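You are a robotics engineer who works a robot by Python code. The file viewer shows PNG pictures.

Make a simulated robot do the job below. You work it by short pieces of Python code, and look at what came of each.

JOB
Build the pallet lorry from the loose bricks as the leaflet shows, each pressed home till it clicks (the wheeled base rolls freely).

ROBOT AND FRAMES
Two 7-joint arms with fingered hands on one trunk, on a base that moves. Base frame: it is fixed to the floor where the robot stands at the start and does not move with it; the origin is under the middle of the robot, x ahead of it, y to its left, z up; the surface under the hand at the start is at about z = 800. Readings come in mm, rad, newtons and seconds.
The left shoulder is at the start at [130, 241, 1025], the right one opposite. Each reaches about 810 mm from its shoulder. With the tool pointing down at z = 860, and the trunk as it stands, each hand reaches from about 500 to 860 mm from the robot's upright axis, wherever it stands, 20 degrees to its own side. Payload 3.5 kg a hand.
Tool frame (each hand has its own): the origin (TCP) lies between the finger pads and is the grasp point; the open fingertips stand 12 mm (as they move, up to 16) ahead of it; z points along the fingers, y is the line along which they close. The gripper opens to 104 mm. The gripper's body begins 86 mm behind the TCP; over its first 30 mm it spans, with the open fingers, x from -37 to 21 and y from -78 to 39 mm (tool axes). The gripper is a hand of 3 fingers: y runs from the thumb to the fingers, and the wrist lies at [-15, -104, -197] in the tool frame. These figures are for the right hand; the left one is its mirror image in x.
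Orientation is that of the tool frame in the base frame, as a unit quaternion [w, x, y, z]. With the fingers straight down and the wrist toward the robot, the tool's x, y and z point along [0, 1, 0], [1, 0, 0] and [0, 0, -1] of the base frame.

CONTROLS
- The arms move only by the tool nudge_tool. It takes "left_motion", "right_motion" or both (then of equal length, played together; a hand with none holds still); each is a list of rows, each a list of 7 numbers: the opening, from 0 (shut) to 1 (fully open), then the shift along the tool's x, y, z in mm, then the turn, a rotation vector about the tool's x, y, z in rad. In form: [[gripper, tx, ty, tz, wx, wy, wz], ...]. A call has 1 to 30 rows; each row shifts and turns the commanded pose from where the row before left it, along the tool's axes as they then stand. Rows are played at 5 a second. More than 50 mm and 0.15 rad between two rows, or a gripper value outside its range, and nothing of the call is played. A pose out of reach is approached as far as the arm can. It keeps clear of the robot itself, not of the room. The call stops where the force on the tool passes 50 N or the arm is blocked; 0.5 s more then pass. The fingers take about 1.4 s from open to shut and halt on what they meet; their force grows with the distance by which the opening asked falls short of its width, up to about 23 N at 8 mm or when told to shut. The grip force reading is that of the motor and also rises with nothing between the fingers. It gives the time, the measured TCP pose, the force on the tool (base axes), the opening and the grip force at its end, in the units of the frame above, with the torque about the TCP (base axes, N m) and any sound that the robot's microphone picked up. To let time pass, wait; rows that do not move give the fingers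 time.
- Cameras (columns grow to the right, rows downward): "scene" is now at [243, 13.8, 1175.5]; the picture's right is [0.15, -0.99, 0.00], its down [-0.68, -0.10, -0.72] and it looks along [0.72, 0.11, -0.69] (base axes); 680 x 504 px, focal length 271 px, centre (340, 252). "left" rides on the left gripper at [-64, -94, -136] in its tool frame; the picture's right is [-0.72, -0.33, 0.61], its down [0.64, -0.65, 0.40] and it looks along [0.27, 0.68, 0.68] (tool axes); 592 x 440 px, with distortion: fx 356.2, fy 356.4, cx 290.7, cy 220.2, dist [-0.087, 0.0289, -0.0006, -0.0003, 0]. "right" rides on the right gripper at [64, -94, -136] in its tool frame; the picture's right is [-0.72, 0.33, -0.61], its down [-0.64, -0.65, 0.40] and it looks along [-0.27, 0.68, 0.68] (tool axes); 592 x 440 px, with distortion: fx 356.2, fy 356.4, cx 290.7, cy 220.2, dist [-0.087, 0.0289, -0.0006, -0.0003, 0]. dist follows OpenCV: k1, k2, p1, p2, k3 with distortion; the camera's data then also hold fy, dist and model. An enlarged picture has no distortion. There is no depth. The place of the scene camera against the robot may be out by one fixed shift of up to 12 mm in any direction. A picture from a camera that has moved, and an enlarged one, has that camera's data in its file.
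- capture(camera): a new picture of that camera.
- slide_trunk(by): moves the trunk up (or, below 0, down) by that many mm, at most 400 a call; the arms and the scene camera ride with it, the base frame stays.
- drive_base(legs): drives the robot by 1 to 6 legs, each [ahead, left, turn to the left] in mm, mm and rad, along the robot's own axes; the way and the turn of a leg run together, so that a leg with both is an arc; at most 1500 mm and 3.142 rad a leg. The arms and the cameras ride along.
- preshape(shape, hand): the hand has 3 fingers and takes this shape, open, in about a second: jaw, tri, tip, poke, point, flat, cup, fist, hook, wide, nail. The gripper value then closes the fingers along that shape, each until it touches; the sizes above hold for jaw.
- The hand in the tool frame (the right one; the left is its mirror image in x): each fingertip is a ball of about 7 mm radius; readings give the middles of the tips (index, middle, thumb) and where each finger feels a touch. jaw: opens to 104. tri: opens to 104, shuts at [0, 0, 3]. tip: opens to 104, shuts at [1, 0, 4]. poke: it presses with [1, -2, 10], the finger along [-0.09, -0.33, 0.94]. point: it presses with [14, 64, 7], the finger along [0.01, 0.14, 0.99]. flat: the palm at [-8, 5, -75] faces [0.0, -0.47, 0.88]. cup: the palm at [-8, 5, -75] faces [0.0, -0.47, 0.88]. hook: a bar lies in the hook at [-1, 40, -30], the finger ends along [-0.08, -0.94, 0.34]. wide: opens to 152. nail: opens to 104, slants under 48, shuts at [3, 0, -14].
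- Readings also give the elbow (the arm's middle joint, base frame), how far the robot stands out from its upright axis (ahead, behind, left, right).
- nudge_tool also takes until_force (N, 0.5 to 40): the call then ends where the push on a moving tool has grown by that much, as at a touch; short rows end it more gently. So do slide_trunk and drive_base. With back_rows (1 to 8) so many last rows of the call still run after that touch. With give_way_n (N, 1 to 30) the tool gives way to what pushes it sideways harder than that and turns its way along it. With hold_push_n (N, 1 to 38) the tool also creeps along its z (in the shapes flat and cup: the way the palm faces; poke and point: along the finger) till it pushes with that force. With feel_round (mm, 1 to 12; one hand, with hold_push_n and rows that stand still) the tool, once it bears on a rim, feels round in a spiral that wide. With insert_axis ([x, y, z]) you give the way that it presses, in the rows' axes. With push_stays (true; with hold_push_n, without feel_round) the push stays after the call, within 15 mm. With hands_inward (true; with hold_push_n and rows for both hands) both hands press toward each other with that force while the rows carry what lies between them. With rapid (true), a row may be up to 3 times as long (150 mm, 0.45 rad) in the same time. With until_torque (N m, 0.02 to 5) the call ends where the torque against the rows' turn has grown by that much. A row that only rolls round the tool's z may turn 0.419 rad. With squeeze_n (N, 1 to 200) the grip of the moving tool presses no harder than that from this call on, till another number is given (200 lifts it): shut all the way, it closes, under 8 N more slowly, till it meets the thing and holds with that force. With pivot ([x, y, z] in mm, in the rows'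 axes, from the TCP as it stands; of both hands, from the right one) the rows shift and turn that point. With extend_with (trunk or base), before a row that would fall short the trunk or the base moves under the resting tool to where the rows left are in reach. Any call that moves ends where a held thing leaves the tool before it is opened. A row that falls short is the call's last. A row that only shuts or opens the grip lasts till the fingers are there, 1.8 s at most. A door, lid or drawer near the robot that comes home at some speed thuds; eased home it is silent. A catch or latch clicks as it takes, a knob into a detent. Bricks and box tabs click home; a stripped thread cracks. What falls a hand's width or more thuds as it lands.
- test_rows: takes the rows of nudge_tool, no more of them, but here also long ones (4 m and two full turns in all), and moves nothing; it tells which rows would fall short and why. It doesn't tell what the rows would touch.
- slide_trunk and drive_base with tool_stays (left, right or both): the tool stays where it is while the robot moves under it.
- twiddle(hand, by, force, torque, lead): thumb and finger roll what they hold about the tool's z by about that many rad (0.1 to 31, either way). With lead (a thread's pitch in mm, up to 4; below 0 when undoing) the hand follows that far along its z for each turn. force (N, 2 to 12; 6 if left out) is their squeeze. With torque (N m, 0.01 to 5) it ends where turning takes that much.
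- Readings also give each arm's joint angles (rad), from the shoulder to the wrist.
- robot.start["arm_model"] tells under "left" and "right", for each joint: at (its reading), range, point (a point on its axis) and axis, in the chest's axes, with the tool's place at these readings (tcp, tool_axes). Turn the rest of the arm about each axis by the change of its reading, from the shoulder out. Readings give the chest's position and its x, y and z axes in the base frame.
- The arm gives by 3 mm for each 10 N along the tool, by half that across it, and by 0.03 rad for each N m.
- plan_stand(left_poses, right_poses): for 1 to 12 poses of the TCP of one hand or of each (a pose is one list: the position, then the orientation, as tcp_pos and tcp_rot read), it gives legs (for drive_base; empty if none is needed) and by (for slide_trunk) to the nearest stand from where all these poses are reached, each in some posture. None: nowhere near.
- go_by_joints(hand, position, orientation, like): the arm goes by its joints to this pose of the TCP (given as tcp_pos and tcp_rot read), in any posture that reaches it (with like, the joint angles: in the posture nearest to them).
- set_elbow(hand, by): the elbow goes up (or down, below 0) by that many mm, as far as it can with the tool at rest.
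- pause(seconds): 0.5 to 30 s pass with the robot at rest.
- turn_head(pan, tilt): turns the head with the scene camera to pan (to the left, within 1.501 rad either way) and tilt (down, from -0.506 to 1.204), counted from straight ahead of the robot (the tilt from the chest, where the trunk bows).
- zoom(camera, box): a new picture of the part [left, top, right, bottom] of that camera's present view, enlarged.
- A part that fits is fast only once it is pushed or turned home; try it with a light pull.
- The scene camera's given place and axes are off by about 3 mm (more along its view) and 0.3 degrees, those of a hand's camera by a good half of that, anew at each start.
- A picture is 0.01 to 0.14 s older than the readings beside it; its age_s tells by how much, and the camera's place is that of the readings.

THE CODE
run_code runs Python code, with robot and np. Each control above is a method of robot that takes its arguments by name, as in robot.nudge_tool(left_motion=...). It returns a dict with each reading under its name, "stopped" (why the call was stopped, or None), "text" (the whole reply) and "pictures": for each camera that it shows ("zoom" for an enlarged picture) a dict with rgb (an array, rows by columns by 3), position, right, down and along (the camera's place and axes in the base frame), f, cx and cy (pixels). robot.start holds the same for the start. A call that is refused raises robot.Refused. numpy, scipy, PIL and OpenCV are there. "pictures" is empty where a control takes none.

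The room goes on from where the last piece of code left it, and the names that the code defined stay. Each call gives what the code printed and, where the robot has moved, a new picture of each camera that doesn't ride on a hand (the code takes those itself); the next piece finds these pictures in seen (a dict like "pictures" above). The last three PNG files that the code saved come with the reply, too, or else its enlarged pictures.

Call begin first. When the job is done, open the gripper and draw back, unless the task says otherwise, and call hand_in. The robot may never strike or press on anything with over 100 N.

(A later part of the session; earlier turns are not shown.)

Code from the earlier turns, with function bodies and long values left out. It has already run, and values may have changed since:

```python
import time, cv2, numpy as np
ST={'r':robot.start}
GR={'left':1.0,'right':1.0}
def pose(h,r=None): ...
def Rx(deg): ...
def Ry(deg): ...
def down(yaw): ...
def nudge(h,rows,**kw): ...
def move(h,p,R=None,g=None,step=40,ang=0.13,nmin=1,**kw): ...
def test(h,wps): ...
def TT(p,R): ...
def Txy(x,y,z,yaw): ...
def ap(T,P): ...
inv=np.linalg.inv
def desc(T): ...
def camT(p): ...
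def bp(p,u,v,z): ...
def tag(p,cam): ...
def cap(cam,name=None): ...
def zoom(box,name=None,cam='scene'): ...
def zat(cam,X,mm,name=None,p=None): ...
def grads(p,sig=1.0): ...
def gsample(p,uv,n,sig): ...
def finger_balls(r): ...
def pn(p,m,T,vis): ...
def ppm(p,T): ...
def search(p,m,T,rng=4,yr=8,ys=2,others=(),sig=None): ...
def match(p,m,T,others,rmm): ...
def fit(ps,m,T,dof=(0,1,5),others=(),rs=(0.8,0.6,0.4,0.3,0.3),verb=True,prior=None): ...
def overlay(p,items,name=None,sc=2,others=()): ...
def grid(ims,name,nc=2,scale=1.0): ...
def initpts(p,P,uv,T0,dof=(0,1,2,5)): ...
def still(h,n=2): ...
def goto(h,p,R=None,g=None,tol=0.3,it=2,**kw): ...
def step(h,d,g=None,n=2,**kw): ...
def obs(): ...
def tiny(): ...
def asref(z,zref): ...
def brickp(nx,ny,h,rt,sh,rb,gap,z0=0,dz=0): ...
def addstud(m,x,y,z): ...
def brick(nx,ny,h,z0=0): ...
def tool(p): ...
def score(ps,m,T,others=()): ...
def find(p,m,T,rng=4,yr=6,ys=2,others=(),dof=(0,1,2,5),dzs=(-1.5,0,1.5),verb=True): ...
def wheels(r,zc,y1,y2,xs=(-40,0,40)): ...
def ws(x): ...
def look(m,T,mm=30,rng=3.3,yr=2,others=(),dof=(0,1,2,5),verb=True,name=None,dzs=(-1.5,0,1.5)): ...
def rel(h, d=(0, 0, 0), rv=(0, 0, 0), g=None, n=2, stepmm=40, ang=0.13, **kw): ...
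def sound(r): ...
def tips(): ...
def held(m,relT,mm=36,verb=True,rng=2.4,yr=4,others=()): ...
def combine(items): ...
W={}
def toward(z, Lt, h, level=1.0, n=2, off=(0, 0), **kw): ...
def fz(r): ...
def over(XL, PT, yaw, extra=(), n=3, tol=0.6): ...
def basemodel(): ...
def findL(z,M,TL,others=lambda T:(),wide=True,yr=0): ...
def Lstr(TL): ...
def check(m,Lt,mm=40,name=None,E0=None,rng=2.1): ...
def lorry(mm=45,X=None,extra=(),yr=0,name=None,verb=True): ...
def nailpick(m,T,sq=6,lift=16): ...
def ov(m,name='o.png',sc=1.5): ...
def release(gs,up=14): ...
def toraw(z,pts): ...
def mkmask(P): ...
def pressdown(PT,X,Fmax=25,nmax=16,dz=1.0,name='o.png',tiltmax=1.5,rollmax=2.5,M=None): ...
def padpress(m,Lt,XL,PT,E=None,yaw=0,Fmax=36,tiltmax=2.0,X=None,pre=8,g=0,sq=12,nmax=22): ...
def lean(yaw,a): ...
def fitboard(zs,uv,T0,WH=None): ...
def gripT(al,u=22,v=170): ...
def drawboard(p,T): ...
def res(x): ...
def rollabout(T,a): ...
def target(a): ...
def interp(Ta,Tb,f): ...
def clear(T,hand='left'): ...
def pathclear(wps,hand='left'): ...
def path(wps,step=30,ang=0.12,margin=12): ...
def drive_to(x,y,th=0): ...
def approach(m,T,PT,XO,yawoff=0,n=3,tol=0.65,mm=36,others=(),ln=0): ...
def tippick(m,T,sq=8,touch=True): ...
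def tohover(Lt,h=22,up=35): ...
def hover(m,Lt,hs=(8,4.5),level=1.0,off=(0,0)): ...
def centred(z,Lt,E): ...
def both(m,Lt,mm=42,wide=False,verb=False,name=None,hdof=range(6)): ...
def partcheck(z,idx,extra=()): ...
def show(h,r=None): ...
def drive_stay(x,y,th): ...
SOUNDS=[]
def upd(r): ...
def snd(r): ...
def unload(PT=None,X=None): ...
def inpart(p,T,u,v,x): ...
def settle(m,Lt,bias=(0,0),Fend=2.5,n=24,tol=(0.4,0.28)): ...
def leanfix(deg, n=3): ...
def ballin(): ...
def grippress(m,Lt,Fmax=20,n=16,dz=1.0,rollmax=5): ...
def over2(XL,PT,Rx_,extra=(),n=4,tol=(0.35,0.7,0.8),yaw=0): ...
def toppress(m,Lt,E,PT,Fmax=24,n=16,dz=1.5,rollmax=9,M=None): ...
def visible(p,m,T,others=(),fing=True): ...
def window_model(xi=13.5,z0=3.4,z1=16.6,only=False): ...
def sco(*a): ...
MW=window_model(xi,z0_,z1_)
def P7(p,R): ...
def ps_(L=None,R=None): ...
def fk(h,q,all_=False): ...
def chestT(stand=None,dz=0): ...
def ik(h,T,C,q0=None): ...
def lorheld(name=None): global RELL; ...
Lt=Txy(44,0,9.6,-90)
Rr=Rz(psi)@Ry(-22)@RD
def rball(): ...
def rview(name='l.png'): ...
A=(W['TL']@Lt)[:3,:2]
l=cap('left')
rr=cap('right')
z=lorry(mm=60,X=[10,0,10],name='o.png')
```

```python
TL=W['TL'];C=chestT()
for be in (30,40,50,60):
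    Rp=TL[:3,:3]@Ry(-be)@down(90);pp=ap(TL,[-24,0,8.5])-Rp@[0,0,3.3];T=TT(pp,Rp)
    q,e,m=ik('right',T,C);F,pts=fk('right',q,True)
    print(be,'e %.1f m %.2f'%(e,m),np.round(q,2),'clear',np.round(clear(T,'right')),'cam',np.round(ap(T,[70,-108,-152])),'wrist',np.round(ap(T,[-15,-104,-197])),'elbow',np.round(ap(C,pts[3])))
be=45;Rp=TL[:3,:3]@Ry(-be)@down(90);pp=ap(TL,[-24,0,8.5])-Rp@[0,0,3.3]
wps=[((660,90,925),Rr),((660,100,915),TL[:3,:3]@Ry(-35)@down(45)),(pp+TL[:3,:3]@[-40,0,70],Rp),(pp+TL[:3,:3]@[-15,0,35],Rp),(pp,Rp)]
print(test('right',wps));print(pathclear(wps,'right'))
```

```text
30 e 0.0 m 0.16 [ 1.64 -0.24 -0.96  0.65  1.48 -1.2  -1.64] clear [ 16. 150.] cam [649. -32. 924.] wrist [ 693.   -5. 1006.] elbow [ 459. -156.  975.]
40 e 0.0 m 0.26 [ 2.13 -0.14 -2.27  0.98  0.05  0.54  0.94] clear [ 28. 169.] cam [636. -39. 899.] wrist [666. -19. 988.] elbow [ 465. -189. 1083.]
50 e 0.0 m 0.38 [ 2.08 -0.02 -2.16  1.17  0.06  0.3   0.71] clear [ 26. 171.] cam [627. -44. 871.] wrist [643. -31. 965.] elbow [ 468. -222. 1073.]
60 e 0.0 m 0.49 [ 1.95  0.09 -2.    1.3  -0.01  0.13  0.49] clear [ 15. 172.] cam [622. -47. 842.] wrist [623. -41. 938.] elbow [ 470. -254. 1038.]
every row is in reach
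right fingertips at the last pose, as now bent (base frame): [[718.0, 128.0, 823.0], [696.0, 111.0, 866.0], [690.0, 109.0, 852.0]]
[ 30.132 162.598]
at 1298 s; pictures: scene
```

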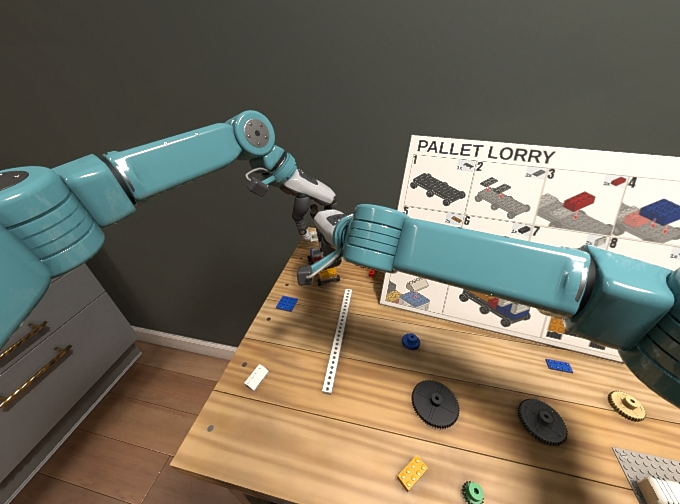

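```python
def rpath(wps,step=25,ang=0.09,margin=15,**kw):
    t=test('right',wps).split('\n')[0]
    if not t.startswith('every'): raise Exception(t)
    c=pathclear(wps,'right')
    if c.min()<margin: raise Exception('too close %s'%c)
    for p,R in wps:
        r=move('right',p,R,step=step,ang=ang,**kw)
        if r['stopped']: raise Exception('stopped')
    r=still('right',3);show('right');print('  clearance',np.round(c),'elbow',r['right_elbow'],r['right_joint angles'])
rpath([((690,110,900),Rr),((645,85,925),Rr)])
r=upd(robot.preshape(shape='tip',hand='right'));GR['right']=1.0
r=nudge('right',[[0.5,0,0,0,0,0,0]]*5,squeeze_n=8)
rpath([((650,100,915),TL[:3,:3]@Ry(-35)@down(45))])
rpath([(pp+TL[:3,:3]@[-50,0,70],Rp)])
l=cap('left');rr=cap('right');grid([l,rr],'l.png');print(ST['r']['right_fingertips'])
```

```text
right t 1300.7 p [644.4  85.3 927.1] yaw 27.8 tilt 22.0 F [0.2, -0.3, 0.9] w 0.1 gf 0.0
  clearance [ 80. 160.] elbow [465.9, -284.3, 1048.9] [1.936, 0.199, -1.489, 1.836, 0.709, -1.18, 1.22]
right t 1307.3 p [651.   99.4 915.6] yaw 78.2 tilt 34.8 F [0.1, 0.2, -0.1] w 51.5 gf 0.0
  clearance [ 86. 230.] elbow [452.5, -316.3, 1072.4] [2.046, 0.302, -1.726, 1.761, 0.867, -0.461, 0.485]
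right t 1310.4 p [674.6 102.1 896.5] yaw 117.1 tilt 45.1 F [-0.6, 0.4, 0.2] w 51.5 gf 0.0
  clearance [ 59. 213.] elbow [428.3, -215.1, 1181.0] [2.484, -0.045, -2.41, 1.44, 0.71, 0.382, 0.45]
[[0.0, 33.0, 4.6], [-9.5, -3.2, -46.3], [-0.2, -34.1, 3.2]]
at 1310 s; pictures: scene, l.png
```

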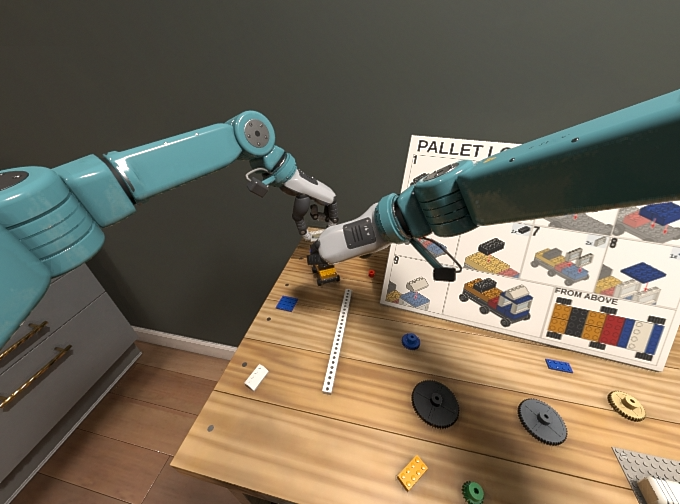

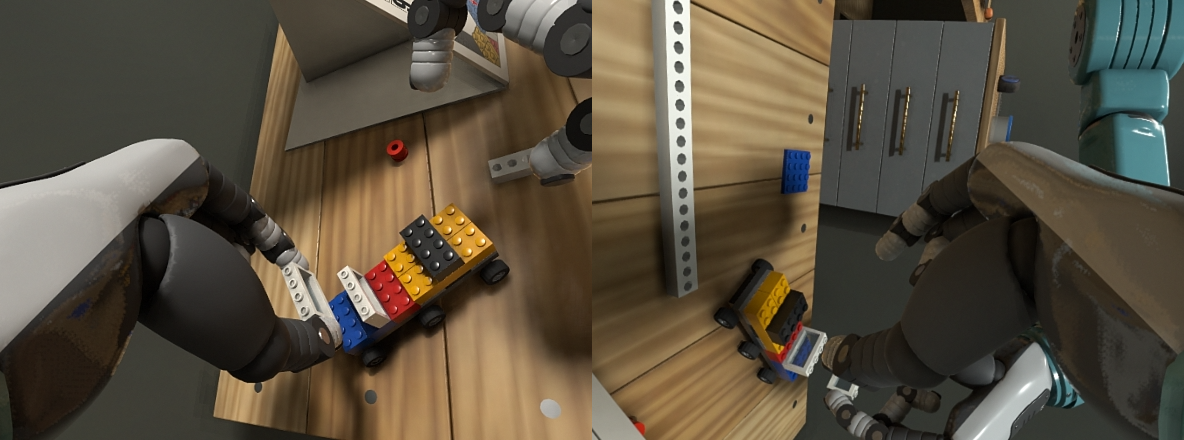

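```python
z=lorry(mm=60,X=[0,0,10]);TL=W['TL'];pp=ap(TL,[-24,1.0,8.8])-Rp@[0,-0.4,3.7]
rpath([(pp+TL[:3,:3]@[-12,0,30],Rp)],step=15)
def rtips(): 
    p,R=pose('right');return np.round(ap(inv(W['TL'])@TT(p,R),np.array(ST['r']['right_fingertips'])),1)
print(rtips())
l=cap('left');rr=cap('right');grid([l,rr],'l.png')
```

```text
L 743.2 138.8 816.2 27.55 sc 2.93
right t 1312.6 p [708.6 123.6 856.3] yaw 117.7 tilt 44.9 F [-0.3, 0.2, 0.4] w 51.5 gf 0.1
  clearance [ 40. 181.] elbow [456.4, -198.3, 1125.1] [2.276, -0.11, -2.358, 1.182, 0.433, 0.424, 0.628]
[[-34.5  35.5  36.8]
 [-63.6  -0.7  79.6]
 [-35.2 -31.6  38. ]]
at 1313 s; pictures: scene, l.png
```

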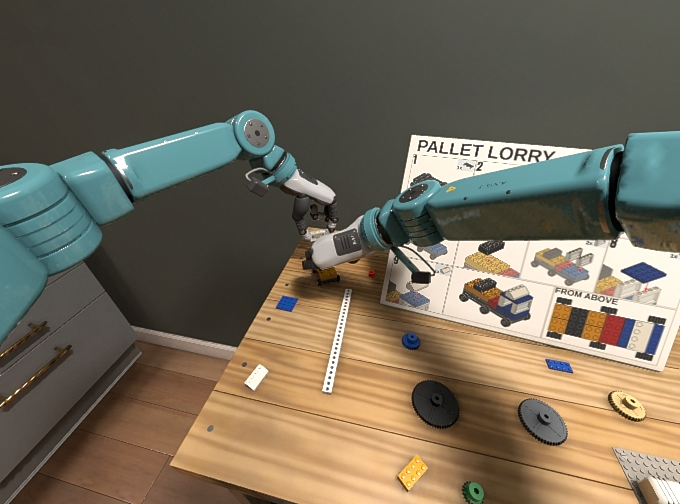

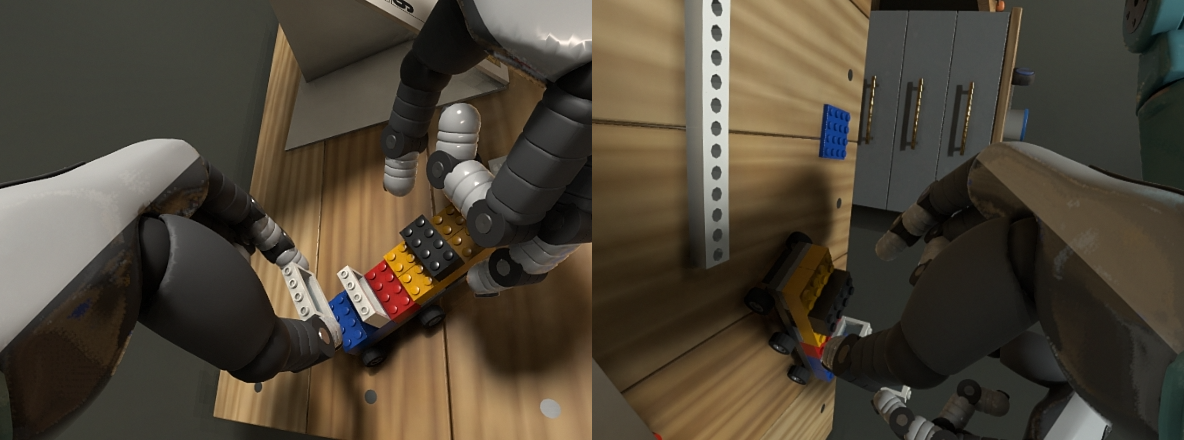

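```python
r=move('right',pp+TL[:3,:3]@[-1,0,8],Rp,step=6,until_force=3);r=still('right',2);print(rtips())
r=move('right',pp,Rp,step=3,until_force=3);r=still('right',3);show('right');print(rtips())
z=lorry(mm=60,X=[10,0,10])
l=cap('left');rr=cap('right');grid([l,rr],'l.png')
```

```text
[[-22.9  33.3  16.5]
 [-52.   -2.9  59.3]
 [-23.6 -33.8  17.7]]
right t 1316.4 p [717.8 127.4 828.2] yaw 117.6 tilt 44.8 F [0.5, 0.7, 0.2] w 51.5 gf 0.1
[[-24.6  34.7   8.7]
 [-53.6  -1.6  51.6]
 [-25.3 -32.4   9.9]]
L 743.2 138.8 816.3 27.55 sc 2.63
at 1316 s; pictures: scene, l.png
```

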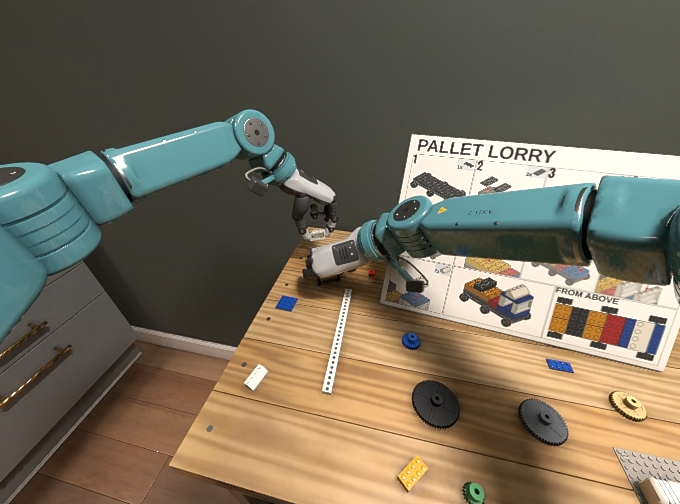

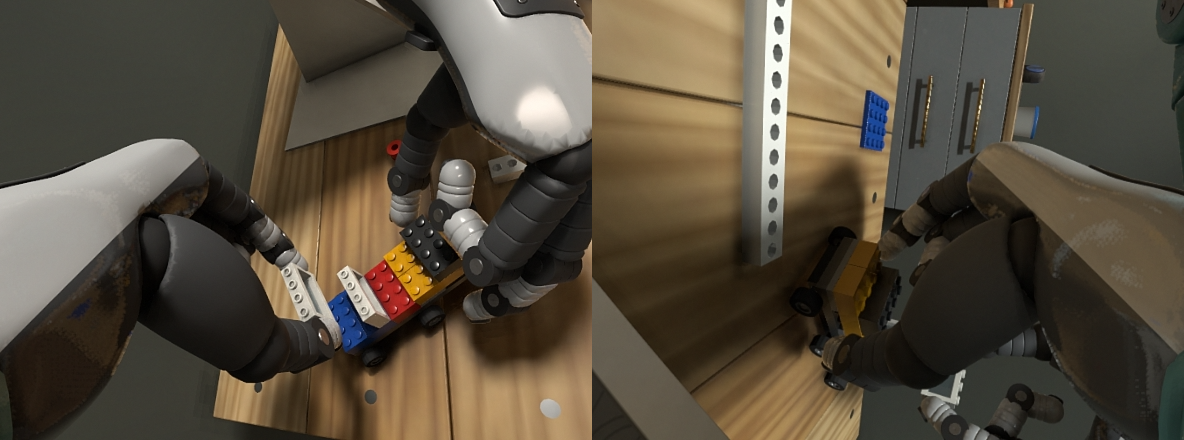

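```python
r=nudge('right',[[0,0,0,0,0,0,0]]*5,squeeze_n=8);r=still('right',3);show('right')
def L6(X=[25,0,12],mm=40):
    z=zat('left',ap(W['TL'],X),mm);oc=[(MW,tool(z)@W['rel'])]
    T=findL(z,W['ML'],W['TL'],others=lambda T:oc,yr=2);T6=fit(z,W['ML'],T,range(6),oc,rs=(0.8,0.6,0.4,0.3),verb=False);W['TL']=T
    print(ST['r']['t'],desc(T6),'sc %.2f'%score(z,W['ML'],T6,oc),'Fr',ST['r'].get('right_mean force'));return z,T6
L6();print(rtips())
for i in range(5):
    r=rel('right',[0,0,-1],n=4);L6()
    if r['right_mean force'][2]>2.5: break
for i in range(4):
    r=still('right',6);z,T6=L6()
overlay(z,[(W['ML'],T6)],'o.png',sc=1.3);print(rtips())
```

```text
right t 1319.6 p [717.8 127.4 828.1] yaw 117.6 tilt 44.8 F [-0.4, -0.5, -0.9] w 26.5 gf 7.8
1319.6 [743.07 139.96 816.58] yaw 25.03 pitch 0.17 roll -0.53 sc 2.84 Fr [-0.29, -0.01, 0.35]
[[-26.3  19.3   8.4]
 [-62.7  -5.2  59.3]
 [-25.2 -23.    9.9]]
1320.7 [742.31 139.53 816.30] yaw 24.82 pitch 0.07 roll -0.03 sc 2.87 Fr [0.08, -0.34, 1.01]
1321.8 [742.11 139.45 816.24] yaw 24.81 pitch 0.06 roll -0.03 sc 2.86 Fr [-0.11, -0.09, 2.11]
1322.9 [742.38 139.57 816.24] yaw 24.83 pitch 0.05 roll -0.03 sc 2.88 Fr [-0.31, -0.26, 3.69]
1324.2 [742.33 139.65 816.30] yaw 24.84 pitch 0.04 roll -0.04 sc 2.88 Fr [-0.18, -0.04, 3.73]
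1325.7 [742.34 139.64 816.29] yaw 24.85 pitch 0.05 roll -0.04 sc 2.88 Fr [-0.1, 0.17, 3.8]
1327.0 [742.34 139.62 816.26] yaw 24.85 pitch 0.06 roll -0.03 sc 2.88 Fr [0.26, 0.05, 3.88]
1328.3 [742.06 139.47 816.27] yaw 24.86 pitch 0.05 roll -0.02 sc 2.86 Fr [-0.23, 0.34, 3.94]
[[-27.1  19.4   8.3]
 [-63.9  -4.5  59.4]
 [-25.9 -22.9   9.6]]
at 1328 s; pictures: scene, o.png
```

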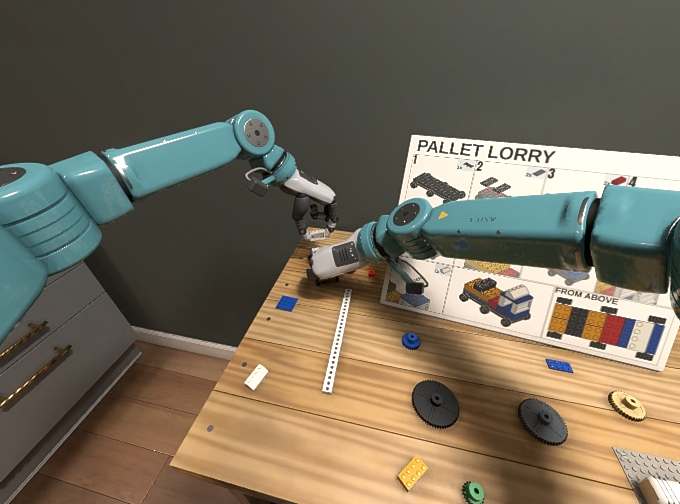

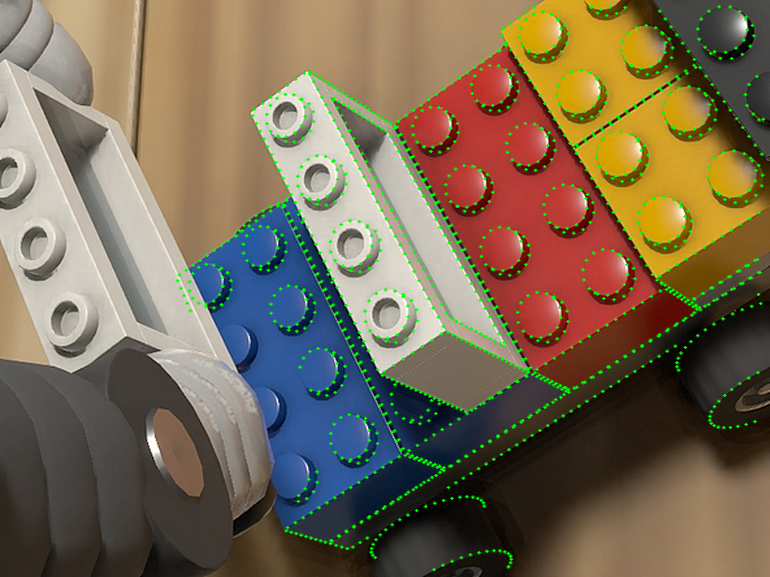

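```python
z=both(MW,Lt,mm=50,wide=True)
z=hover(MW,Lt,hs=(24,12,7,4.5));print(ST['r']['right_ft_force'],tips().tolist());ov(MW)
```

```text
err -0.88 -8.63 33.43 ypr 2.7 1.2 0.6 | c 23.53 5.92 | rel 0.3 -2.2 12.0 | sc 2.96 2.90 | L 742.1 139.5 816.2 24.88 F [0.4, -1.0, -0.1]
err -0.91 1.00 23.18 ypr -1.3 -0.2 0.1 | c 22.86 1.34 | rel 0.9 -2.1 12.2 | sc 2.90 2.81 | L 740.6 140.1 815.2 25.04 F [0.2, -0.2, 0.5]
err 0.51 0.60 11.65 ypr -0.2 -0.5 0.3 | c 12.74 0.19 | rel 1.0 -2.0 12.4 | sc 2.95 2.82 | L 740.8 138.9 815.7 24.96 F [-0.3, -0.4, 0.4]
err -0.00 -0.18 6.98 ypr -0.3 0.0 -0.1 | c 6.83 0.15 | rel 1.0 -2.0 12.4 | sc 2.94 2.84 | L 742.0 138.6 815.7 24.92 F [0.8, -0.1, -0.3]
err -0.07 -0.33 4.82 ypr 0.2 0.0 -0.1 | c 4.47 0.23 | rel 1.0 -1.9 12.5 | sc 2.96 2.79 | L 740.4 138.9 815.5 25.03 F [0.2, -0.4, -0.1]
[0.2, -0.1, 4.5] [[0.1, 19.1, 3.1], [9.4, -3.4, -58.1], [1.0, -22.6, 3.6]]
at 1333 s; pictures: scene, o.png
```

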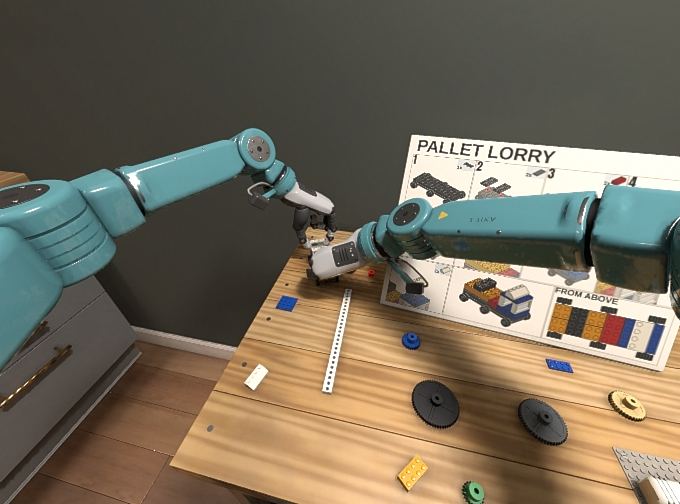

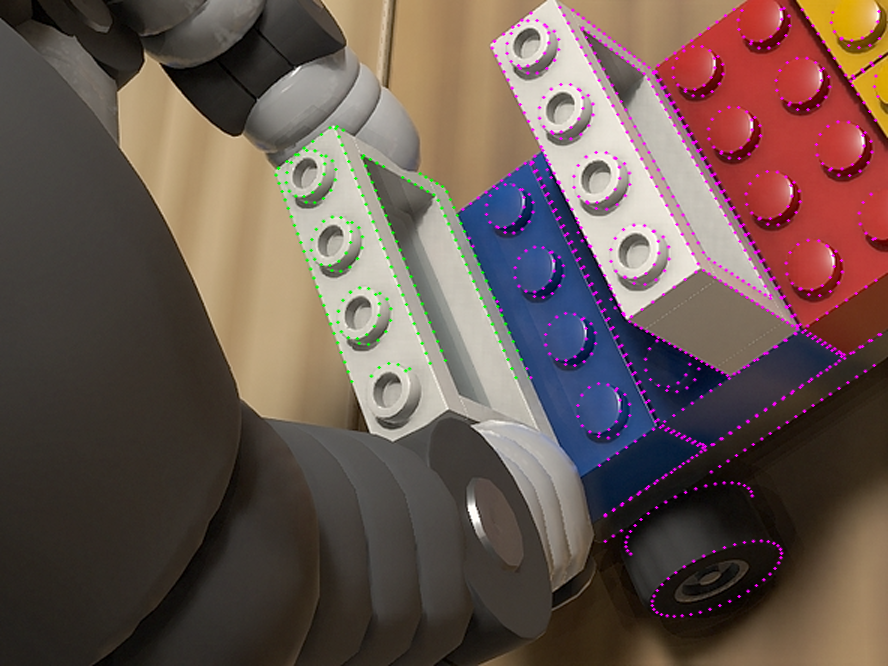

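```python
z=settle(MW,Lt)
```

```text
err 0.16 -0.63 3.97 ypr 3.0 -0.3 -0.7 | c 3.63 0.60 | rel 0.1 -1.9 12.5 | sc 2.95 2.82 | L 741.3 139.3 815.2 25.02 F [-0.1, -0.2, 1.0]
err -0.15 0.20 3.08 ypr -0.5 -0.5 -0.5 | c 3.06 0.25 | rel 0.2 -2.0 12.5 | sc 2.94 2.82 | L 740.7 138.4 816.4 25.00 F [-0.6, 0.4, 0.7]
err -0.07 -0.11 2.25 ypr -0.5 -0.4 -0.5 | c 2.09 0.06 | rel 0.2 -1.9 12.5 | sc 2.96 2.83 | L 741.2 139.3 815.5 25.01 F [-0.3, 0.5, 0.5]
err -0.21 0.10 1.65 ypr -1.5 0.3 -0.4 | c 1.48 0.20 | rel 0.6 -1.9 12.3 | sc 2.92 2.81 | L 741.1 138.9 815.8 25.07 F [0.6, 0.6, 0.8]
err 0.18 0.23 2.13 ypr 0.0 0.3 -0.4 | c 2.51 0.09 | rel 0.6 -1.9 12.3 | sc 2.93 2.82 | L 740.1 140.0 816.0 25.02 F [-0.8, -1.0, -0.1]
err 0.05 0.04 1.46 ypr 0.1 0.3 -0.0 | c 1.54 0.00 | rel 0.7 -1.9 12.3 | sc 2.96 2.81 | L 739.9 138.3 816.2 24.85 F [-0.1, 0.3, -0.6]
err 0.08 0.05 1.32 ypr 0.0 0.2 0.5 | c 1.45 0.00 | rel 0.8 -1.9 12.1 | sc 2.95 2.81 | L 739.7 138.3 816.1 24.86 F [0.5, 1.0, 0.7]
err -0.02 -0.01 1.33 ypr 0.0 0.1 -2.5 | c 1.29 0.00 | rel 0.2 -2.1 11.7 | sc 2.92 2.82 | L 740.3 139.4 817.3 24.95 F [0.4, 0.0, 3.3]
at 1340 s; pictures: scene, o.png
```

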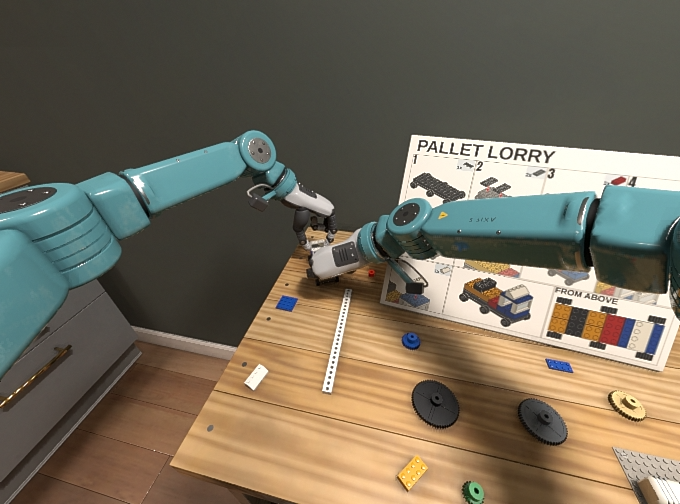

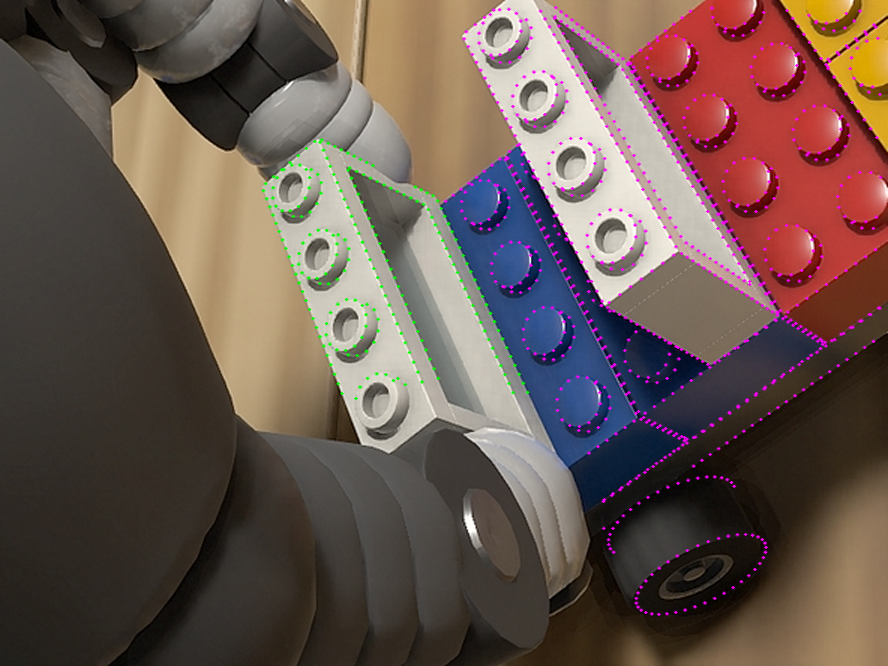

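```python
r=grippress(MW,Lt,Fmax=7.5,n=8,dz=1.0,rollmax=5);print(r['right_ft_force'])
```

```text
leanfix
err 0.09 0.04 1.15 ypr -0.0 -0.1 -0.9 | c 1.27 0.02 | rel 0.2 -2.0 11.6 | sc 2.97 2.81 | L 740.7 139.2 814.5 25.00 F [0.2, -0.8, 2.9]
err 0.07 0.05 1.12 ypr 0.1 0.1 -2.0 | c 1.22 0.00 | rel -0.0 -2.0 11.5 | sc 2.93 2.83 | L 739.7 139.3 815.8 24.98 F [-1.2, -0.4, 4.1]
  leanfix
err 0.11 0.08 1.09 ypr 0.0 -0.1 -0.3 | c 1.26 0.00 | rel 0.2 -2.0 11.5 | sc 2.97 2.83 | L 741.2 139.4 816.4 24.89 F [0.5, 0.6, 3.3]
err 0.08 0.07 1.13 ypr -0.0 -0.1 -0.7 | c 1.27 0.01 | rel 0.0 -2.2 11.2 | sc 2.95 2.84 | L 741.5 139.4 816.4 24.90 F [-1.5, 0.1, 5.6]
err 0.14 0.07 0.95 ypr -0.0 -0.1 -2.0 | c 1.14 0.03 | rel -0.2 -2.3 10.8 | sc 2.97 2.82 | L 740.1 138.9 816.1 24.94 F [-1.8, 0.1, 6.2]
  leanfix
err -0.03 -0.01 1.13 ypr 0.1 -0.2 -2.4 | c 1.10 0.01 | rel -0.4 -2.5 10.6 | sc 2.96 2.82 | L 741.3 138.7 815.9 24.89 F [-0.1, 0.3, 5.8]
  leanfix
err -0.43 -0.24 1.52 ypr 0.2 0.1 -1.9 | c 0.97 0.10 | rel -0.8 -3.0 9.9 | sc 2.99 2.83 | L 741.4 137.8 815.1 24.98 F [-1.9, 1.4, 7.2]
  leanfix
err -0.08 0.00 1.22 ypr 0.2 -0.1 -1.5 | c 1.15 0.06 | rel -0.9 -2.5 10.5 | sc 3.01 2.83 | L 739.4 139.5 815.6 24.90 F [-0.4, 0.4, 5.2]
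[[-0.3, 18.8, 4.1], [9.3, -3.1, -58.8], [0.0, -22.7, 2.3]]
left t 1347.6 p [781.  154.  837.7] yaw -64.4 tilt 7.5 F [-0.4, 0.4, 5.2] w 27.9 gf 8.1
[0.4, 0.1, 2.7]
at 1348 s; pictures: scene, o.png
```

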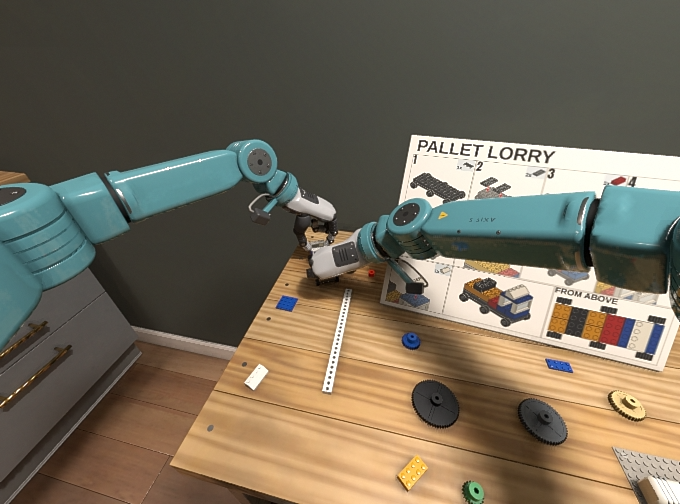

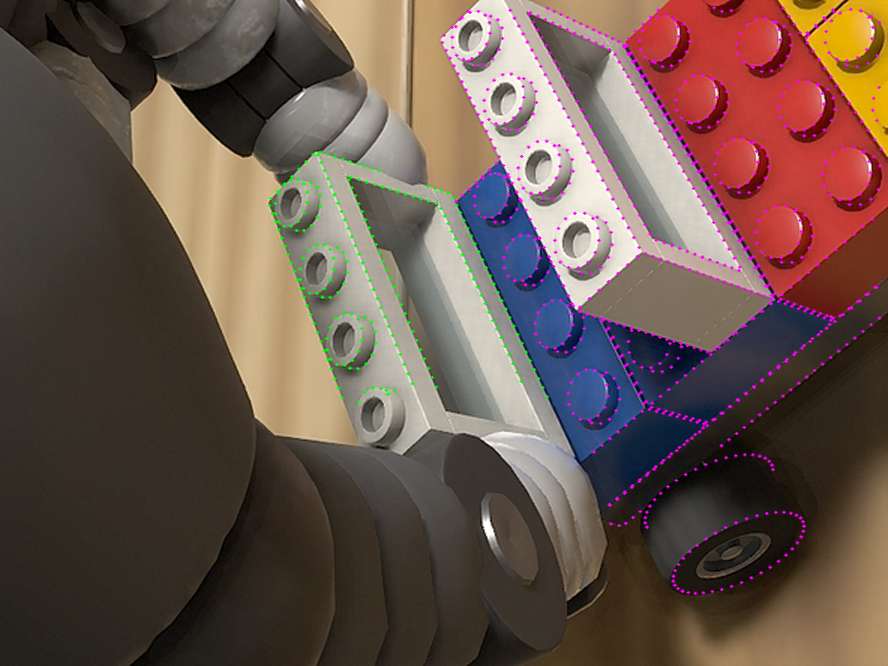

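```python
r=rel('left',[0,0,1.5],n=3);z=both(MW,Lt)
r=nudge('left',[[g,0,0,0,0,0,0] for g in (0.2,0.26,0.30,0.33,0.36,0.39,0.42,0.42)]);show('left')
z=check(MW,Lt,E0=Txy(0,0,1.2,0))
r=rel('left',[0,0,28],stepmm=5);show('left')
z=check(MW,Lt,E0=Txy(0,0,1.2,0),name='o.png');print(ST['r']['right_ft_force'])
```

```text
err -0.08 -0.03 1.23 ypr 0.1 -0.2 -0.6 | c 1.15 0.03 | rel -0.8 -2.3 10.8 | sc 2.98 2.81 | L 739.3 139.5 815.6 24.91 F [-0.8, 0.8, 3.5]
left t 1352.2 p [781.1 154.7 838.5] yaw -64.3 tilt 7.4 F [1.0, 0.1, 0.6] w 42.7 gf 0.1
on lorry [0.01 0.05 1.20] yaw 0.08 pitch -0.33 roll 1.61 | z if centred 1.24 (miss 0.03) | sc 3.03 2.81 | L 740.3 138.4 815.9 24.93
left t 1353.9 p [781.4 154.1 862.6] yaw -64.3 tilt 7.4 F [-0.3, -0.7, -0.5] w 42.7 gf 0.0
on lorry [0.07 0.06 1.12] yaw 0.01 pitch -0.29 roll 1.50 | z if centred 1.23 (miss 0.00) | sc 3.00 2.83 | L 739.9 138.6 815.6 24.95
[-0.3, 0.0, 3.4]
at 1354 s; pictures: scene, o.png
```

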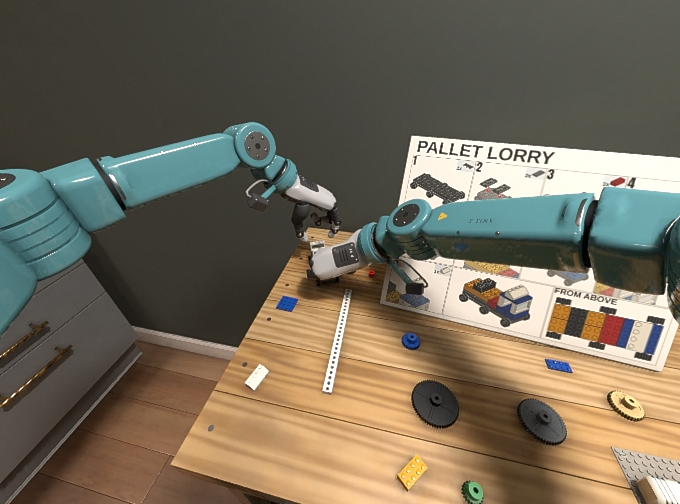

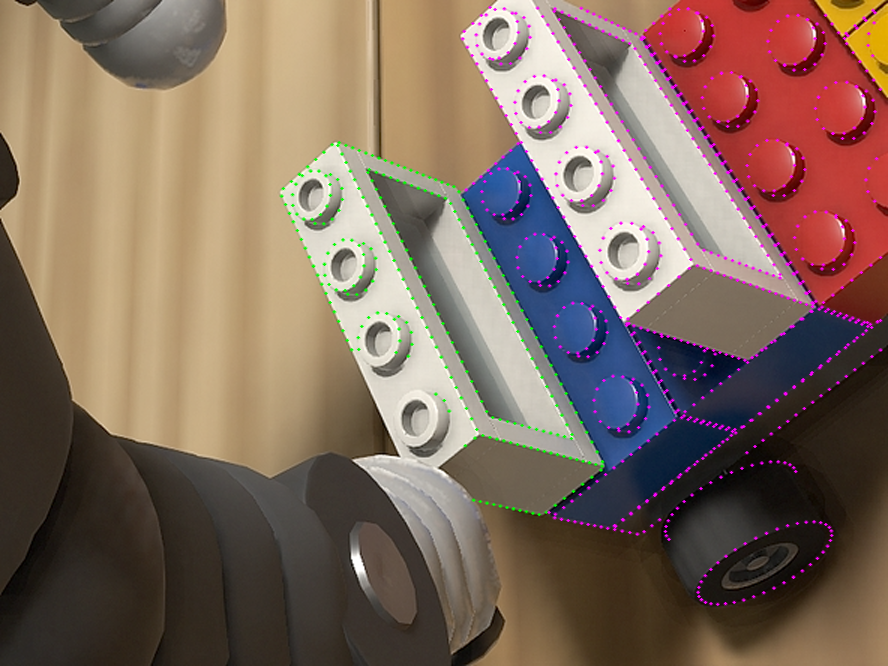

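```python
E=z['E'].copy();E[:3,3]=[0,0,1.23];ex=[(MW,Lt@E)];W['occ']=lambda T:[(MW,T@Lt@E)]
rel('left',[0,0,6]);r=nudge('left',[[0.115,0,0,0,0,0,0]]*4,squeeze_n=12);print(tips().tolist())
PB=[-0.4,-0.2,11];top=9.6+1.2+19.2+1.66
over2([43.7,0,top+8],PB,Rx(-2.2),extra=ex,n=1,yaw=180)
over2([43.7,0,top+2],PB,Rx(-2.2),extra=ex,n=5,yaw=180)
z=W['z'];print(np.round(ap(inv(W['TL'])@tool(z),tips()),1));overlay(z,[(z['M'],W['TL'])],'o.png',sc=1.3)
l=cap('left');rr=cap('right');grid([l,rr],'l.png')
```

```text
[[-1.2, 12.8, 4.4], [8.8, -4.6, -46.8], [0.3, -14.6, 3.2]]
over: off (lorry axes) [ 0.87  2.67 -2.31]
over: off (lorry axes) [ 0.18  0.   -0.72]
over: off (lorry axes) [ 0.19 -0.01 -6.72]
over: off (lorry axes) [-0.29 -0.05 -0.06]
[[ 43.1 -12.7  40.8]
 [ 53.2   6.5  91.3]
 [ 44.7  14.7  41. ]]
at 1359 s; pictures: scene, o.png, l.png
```

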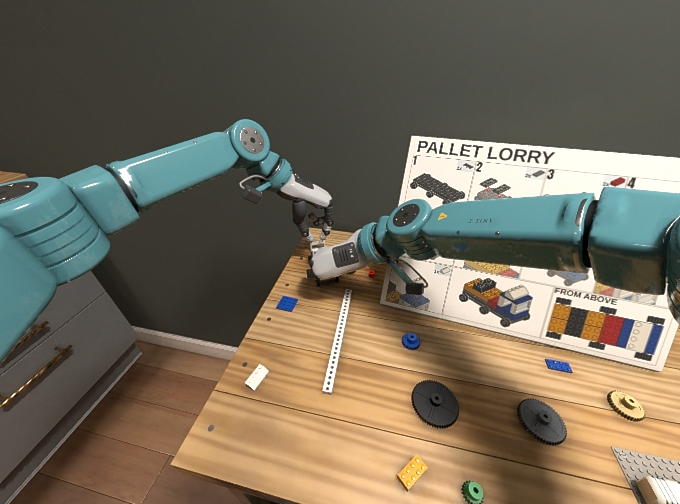

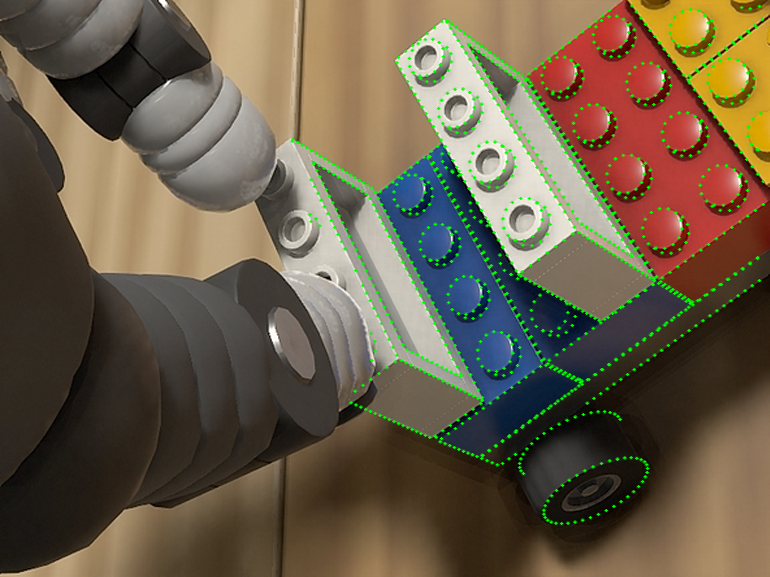

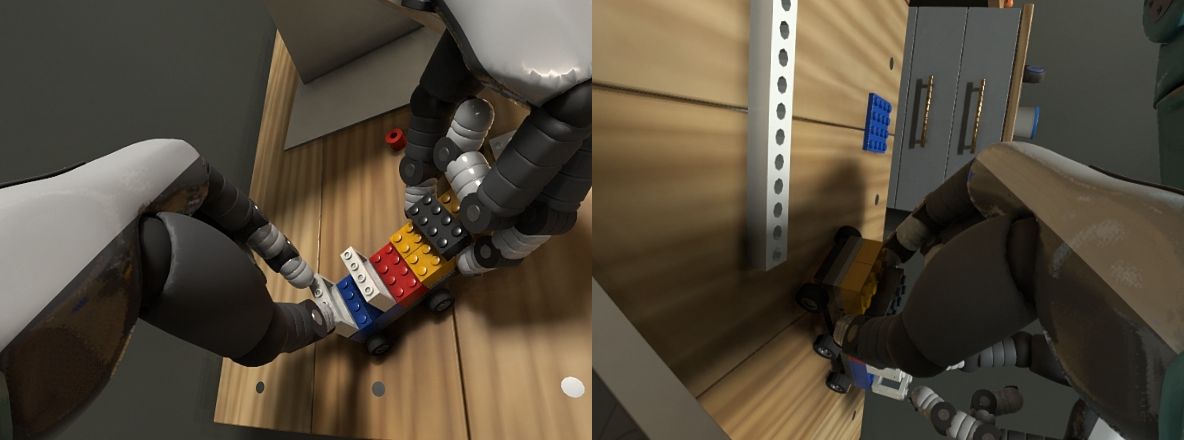

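```python
rel('left',W['TL'][:3,:3]@[0,-0.8,0])
r=toppress(MW,Lt,E,PB,Fmax=22,rollmax=4.5,n=18);print(r['right_ft_force'])
```

```text
0 F [0.5, -0.6, -0.4] pt [44.1 -1.1 32.2] c 1.23 0.00 lean 1.5 tilt 0.1 -0.0 sc 3.15 2.83 L 739.9 137.7 817.6 24.93
1 F [-0.6, -0.5, -0.3] pt [43.9 -1.  31.7] c 1.25 0.00 lean 1.5 tilt 0.1 -0.0 sc 3.15 2.83 L 739.9 137.7 817.5 24.94
2 F [-0.6, 0.1, 3.2] pt [43.7 -0.8 32.1] c 1.26 0.00 lean 1.4 tilt -0.0 0.1 sc 3.05 2.82 L 740.0 138.6 814.8 24.98
3 F [-0.7, 1.1, 4.7] pt [44.4 -0.8 31.4] c 1.08 0.00 lean -1.2 tilt 0.1 0.1 sc 3.11 2.85 L 740.2 139.8 814.6 24.95
4 F [-0.3, 0.4, 7.5] pt [44.3 -0.8 31.1] c 1.23 0.03 lean 0.5 tilt 0.1 0.1 sc 3.10 2.79 L 740.0 139.8 814.6 24.95
5 F [-0.2, -0.2, 7.0] pt [44.  -0.9 30.2] c 0.11 0.01 lean -0.2 tilt 0.1 0.0 sc 3.13 2.82 L 739.7 138.0 816.3 25.03
6 F [-0.5, 2.5, 9.7] pt [44.3 -0.3 29.7] c -0.00 0.02 lean -0.7 tilt 0.1 0.1 sc 3.12 2.83 L 740.1 138.9 816.3 25.02
7 F [-0.8, 1.7, 12.3] pt [44.4 -0.3 29.6] c -0.02 0.01 lean -0.7 tilt 0.1 0.2 sc 3.12 2.84 L 740.1 139.0 816.2 24.98
8 F [-0.6, 3.2, 15.4] pt [44.4 -0.3 29.6] c -0.01 0.02 lean -0.8 tilt 0.1 0.1 sc 3.12 2.80 L 740.0 138.8 816.2 24.93
9 F [-2.8, 3.0, 17.6] pt [44.5 -0.3 29.5] c -0.02 0.00 lean -0.7 tilt 0.1 0.1 sc 3.13 2.84 L 740.2 139.0 816.3 24.89
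10 F [-1.5, 3.2, 17.7] pt [44.4 -0.3 29.5] c -0.04 0.01 lean -0.7 tilt 0.0 -0.0 sc 3.10 2.83 L 739.3 139.1 815.1 24.72
   >> 1371.3 heard: click
11 F [-2.1, 4.3, 21.7] pt [44.4 -0.3 29.3] c -0.07 0.01 lean -0.6 tilt 0.0 -0.0 sc 3.11 2.82 L 739.2 139.2 815.2 24.47
[[-0.8, 12.8, 3.0], [9.4, -3.0, -52.3], [-0.3, -13.7, 2.9]]
[1.5, -0.4, 2.3]
at 1372 s; pictures: scene, o.png
```

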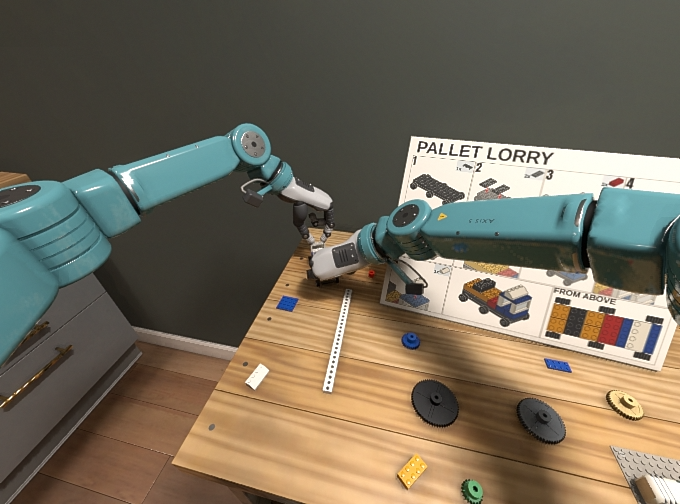

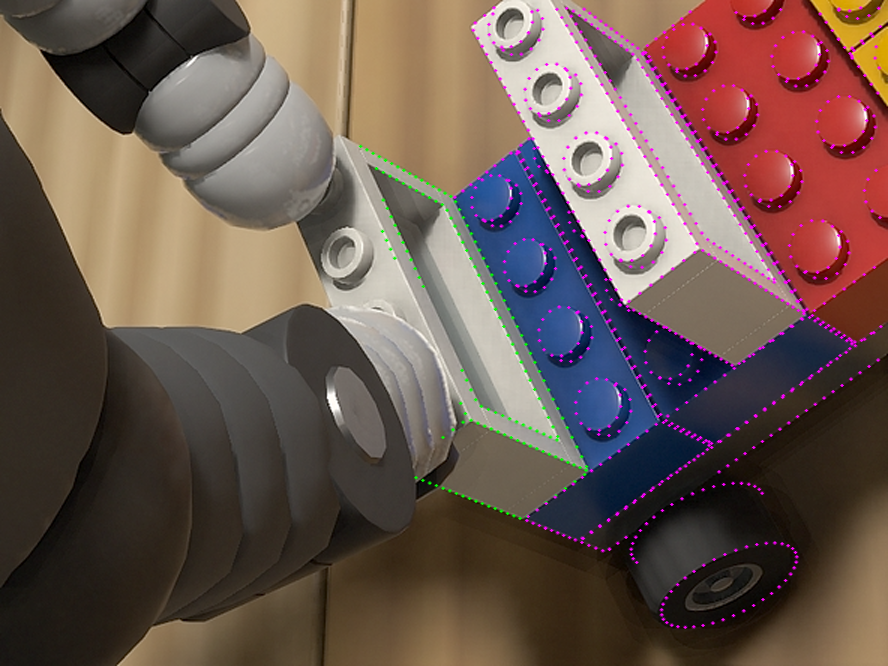

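```python
W['occ']=lambda T:[(MW,T@Lt)]
unload(X=[28,0,12])
z=check(MW,Lt,E0=Txy(0,0,0.1,0),name='o.png');print(SOUNDS[-4:],ST['r']['right_ft_force'])
```

```text
eased [0.7, 0.2, 3.7] 13.8 6.4
freed 17.2 0.1
  lift 0.6 gf 0.0 [740.23 139.84 815.80] yaw 24.74 pitch 0.04 roll -0.04 sc 2.89
  lift -0.1 gf 0.0 [741.03 139.03 816.57] yaw 24.81 pitch 0.05 roll 0.03 sc 2.88
  lift -0.7 gf 0.1 [740.24 138.76 815.52] yaw 24.79 pitch 0.05 roll 0.06 sc 2.89
left t 1379.4 p [782.5 158.4 872. ] yaw -65.3 tilt 2.3 F [-0.6, 0.3, -0.4] w 17.7 gf 0.0
on lorry [0.02 0.01 -0.04] yaw -0.00 pitch -0.08 roll -0.04 | z if centred 0.01 (miss 0.00) | sc 3.01 2.86 | L 740.3 139.0 816.0 24.85
[(981.4, 'heard: click'), (1109.6, 'heard: click'), (1371.3, 'heard: click')] [-0.4, 0.6, 3.6]
at 1379 s; pictures: scene, o.png
```

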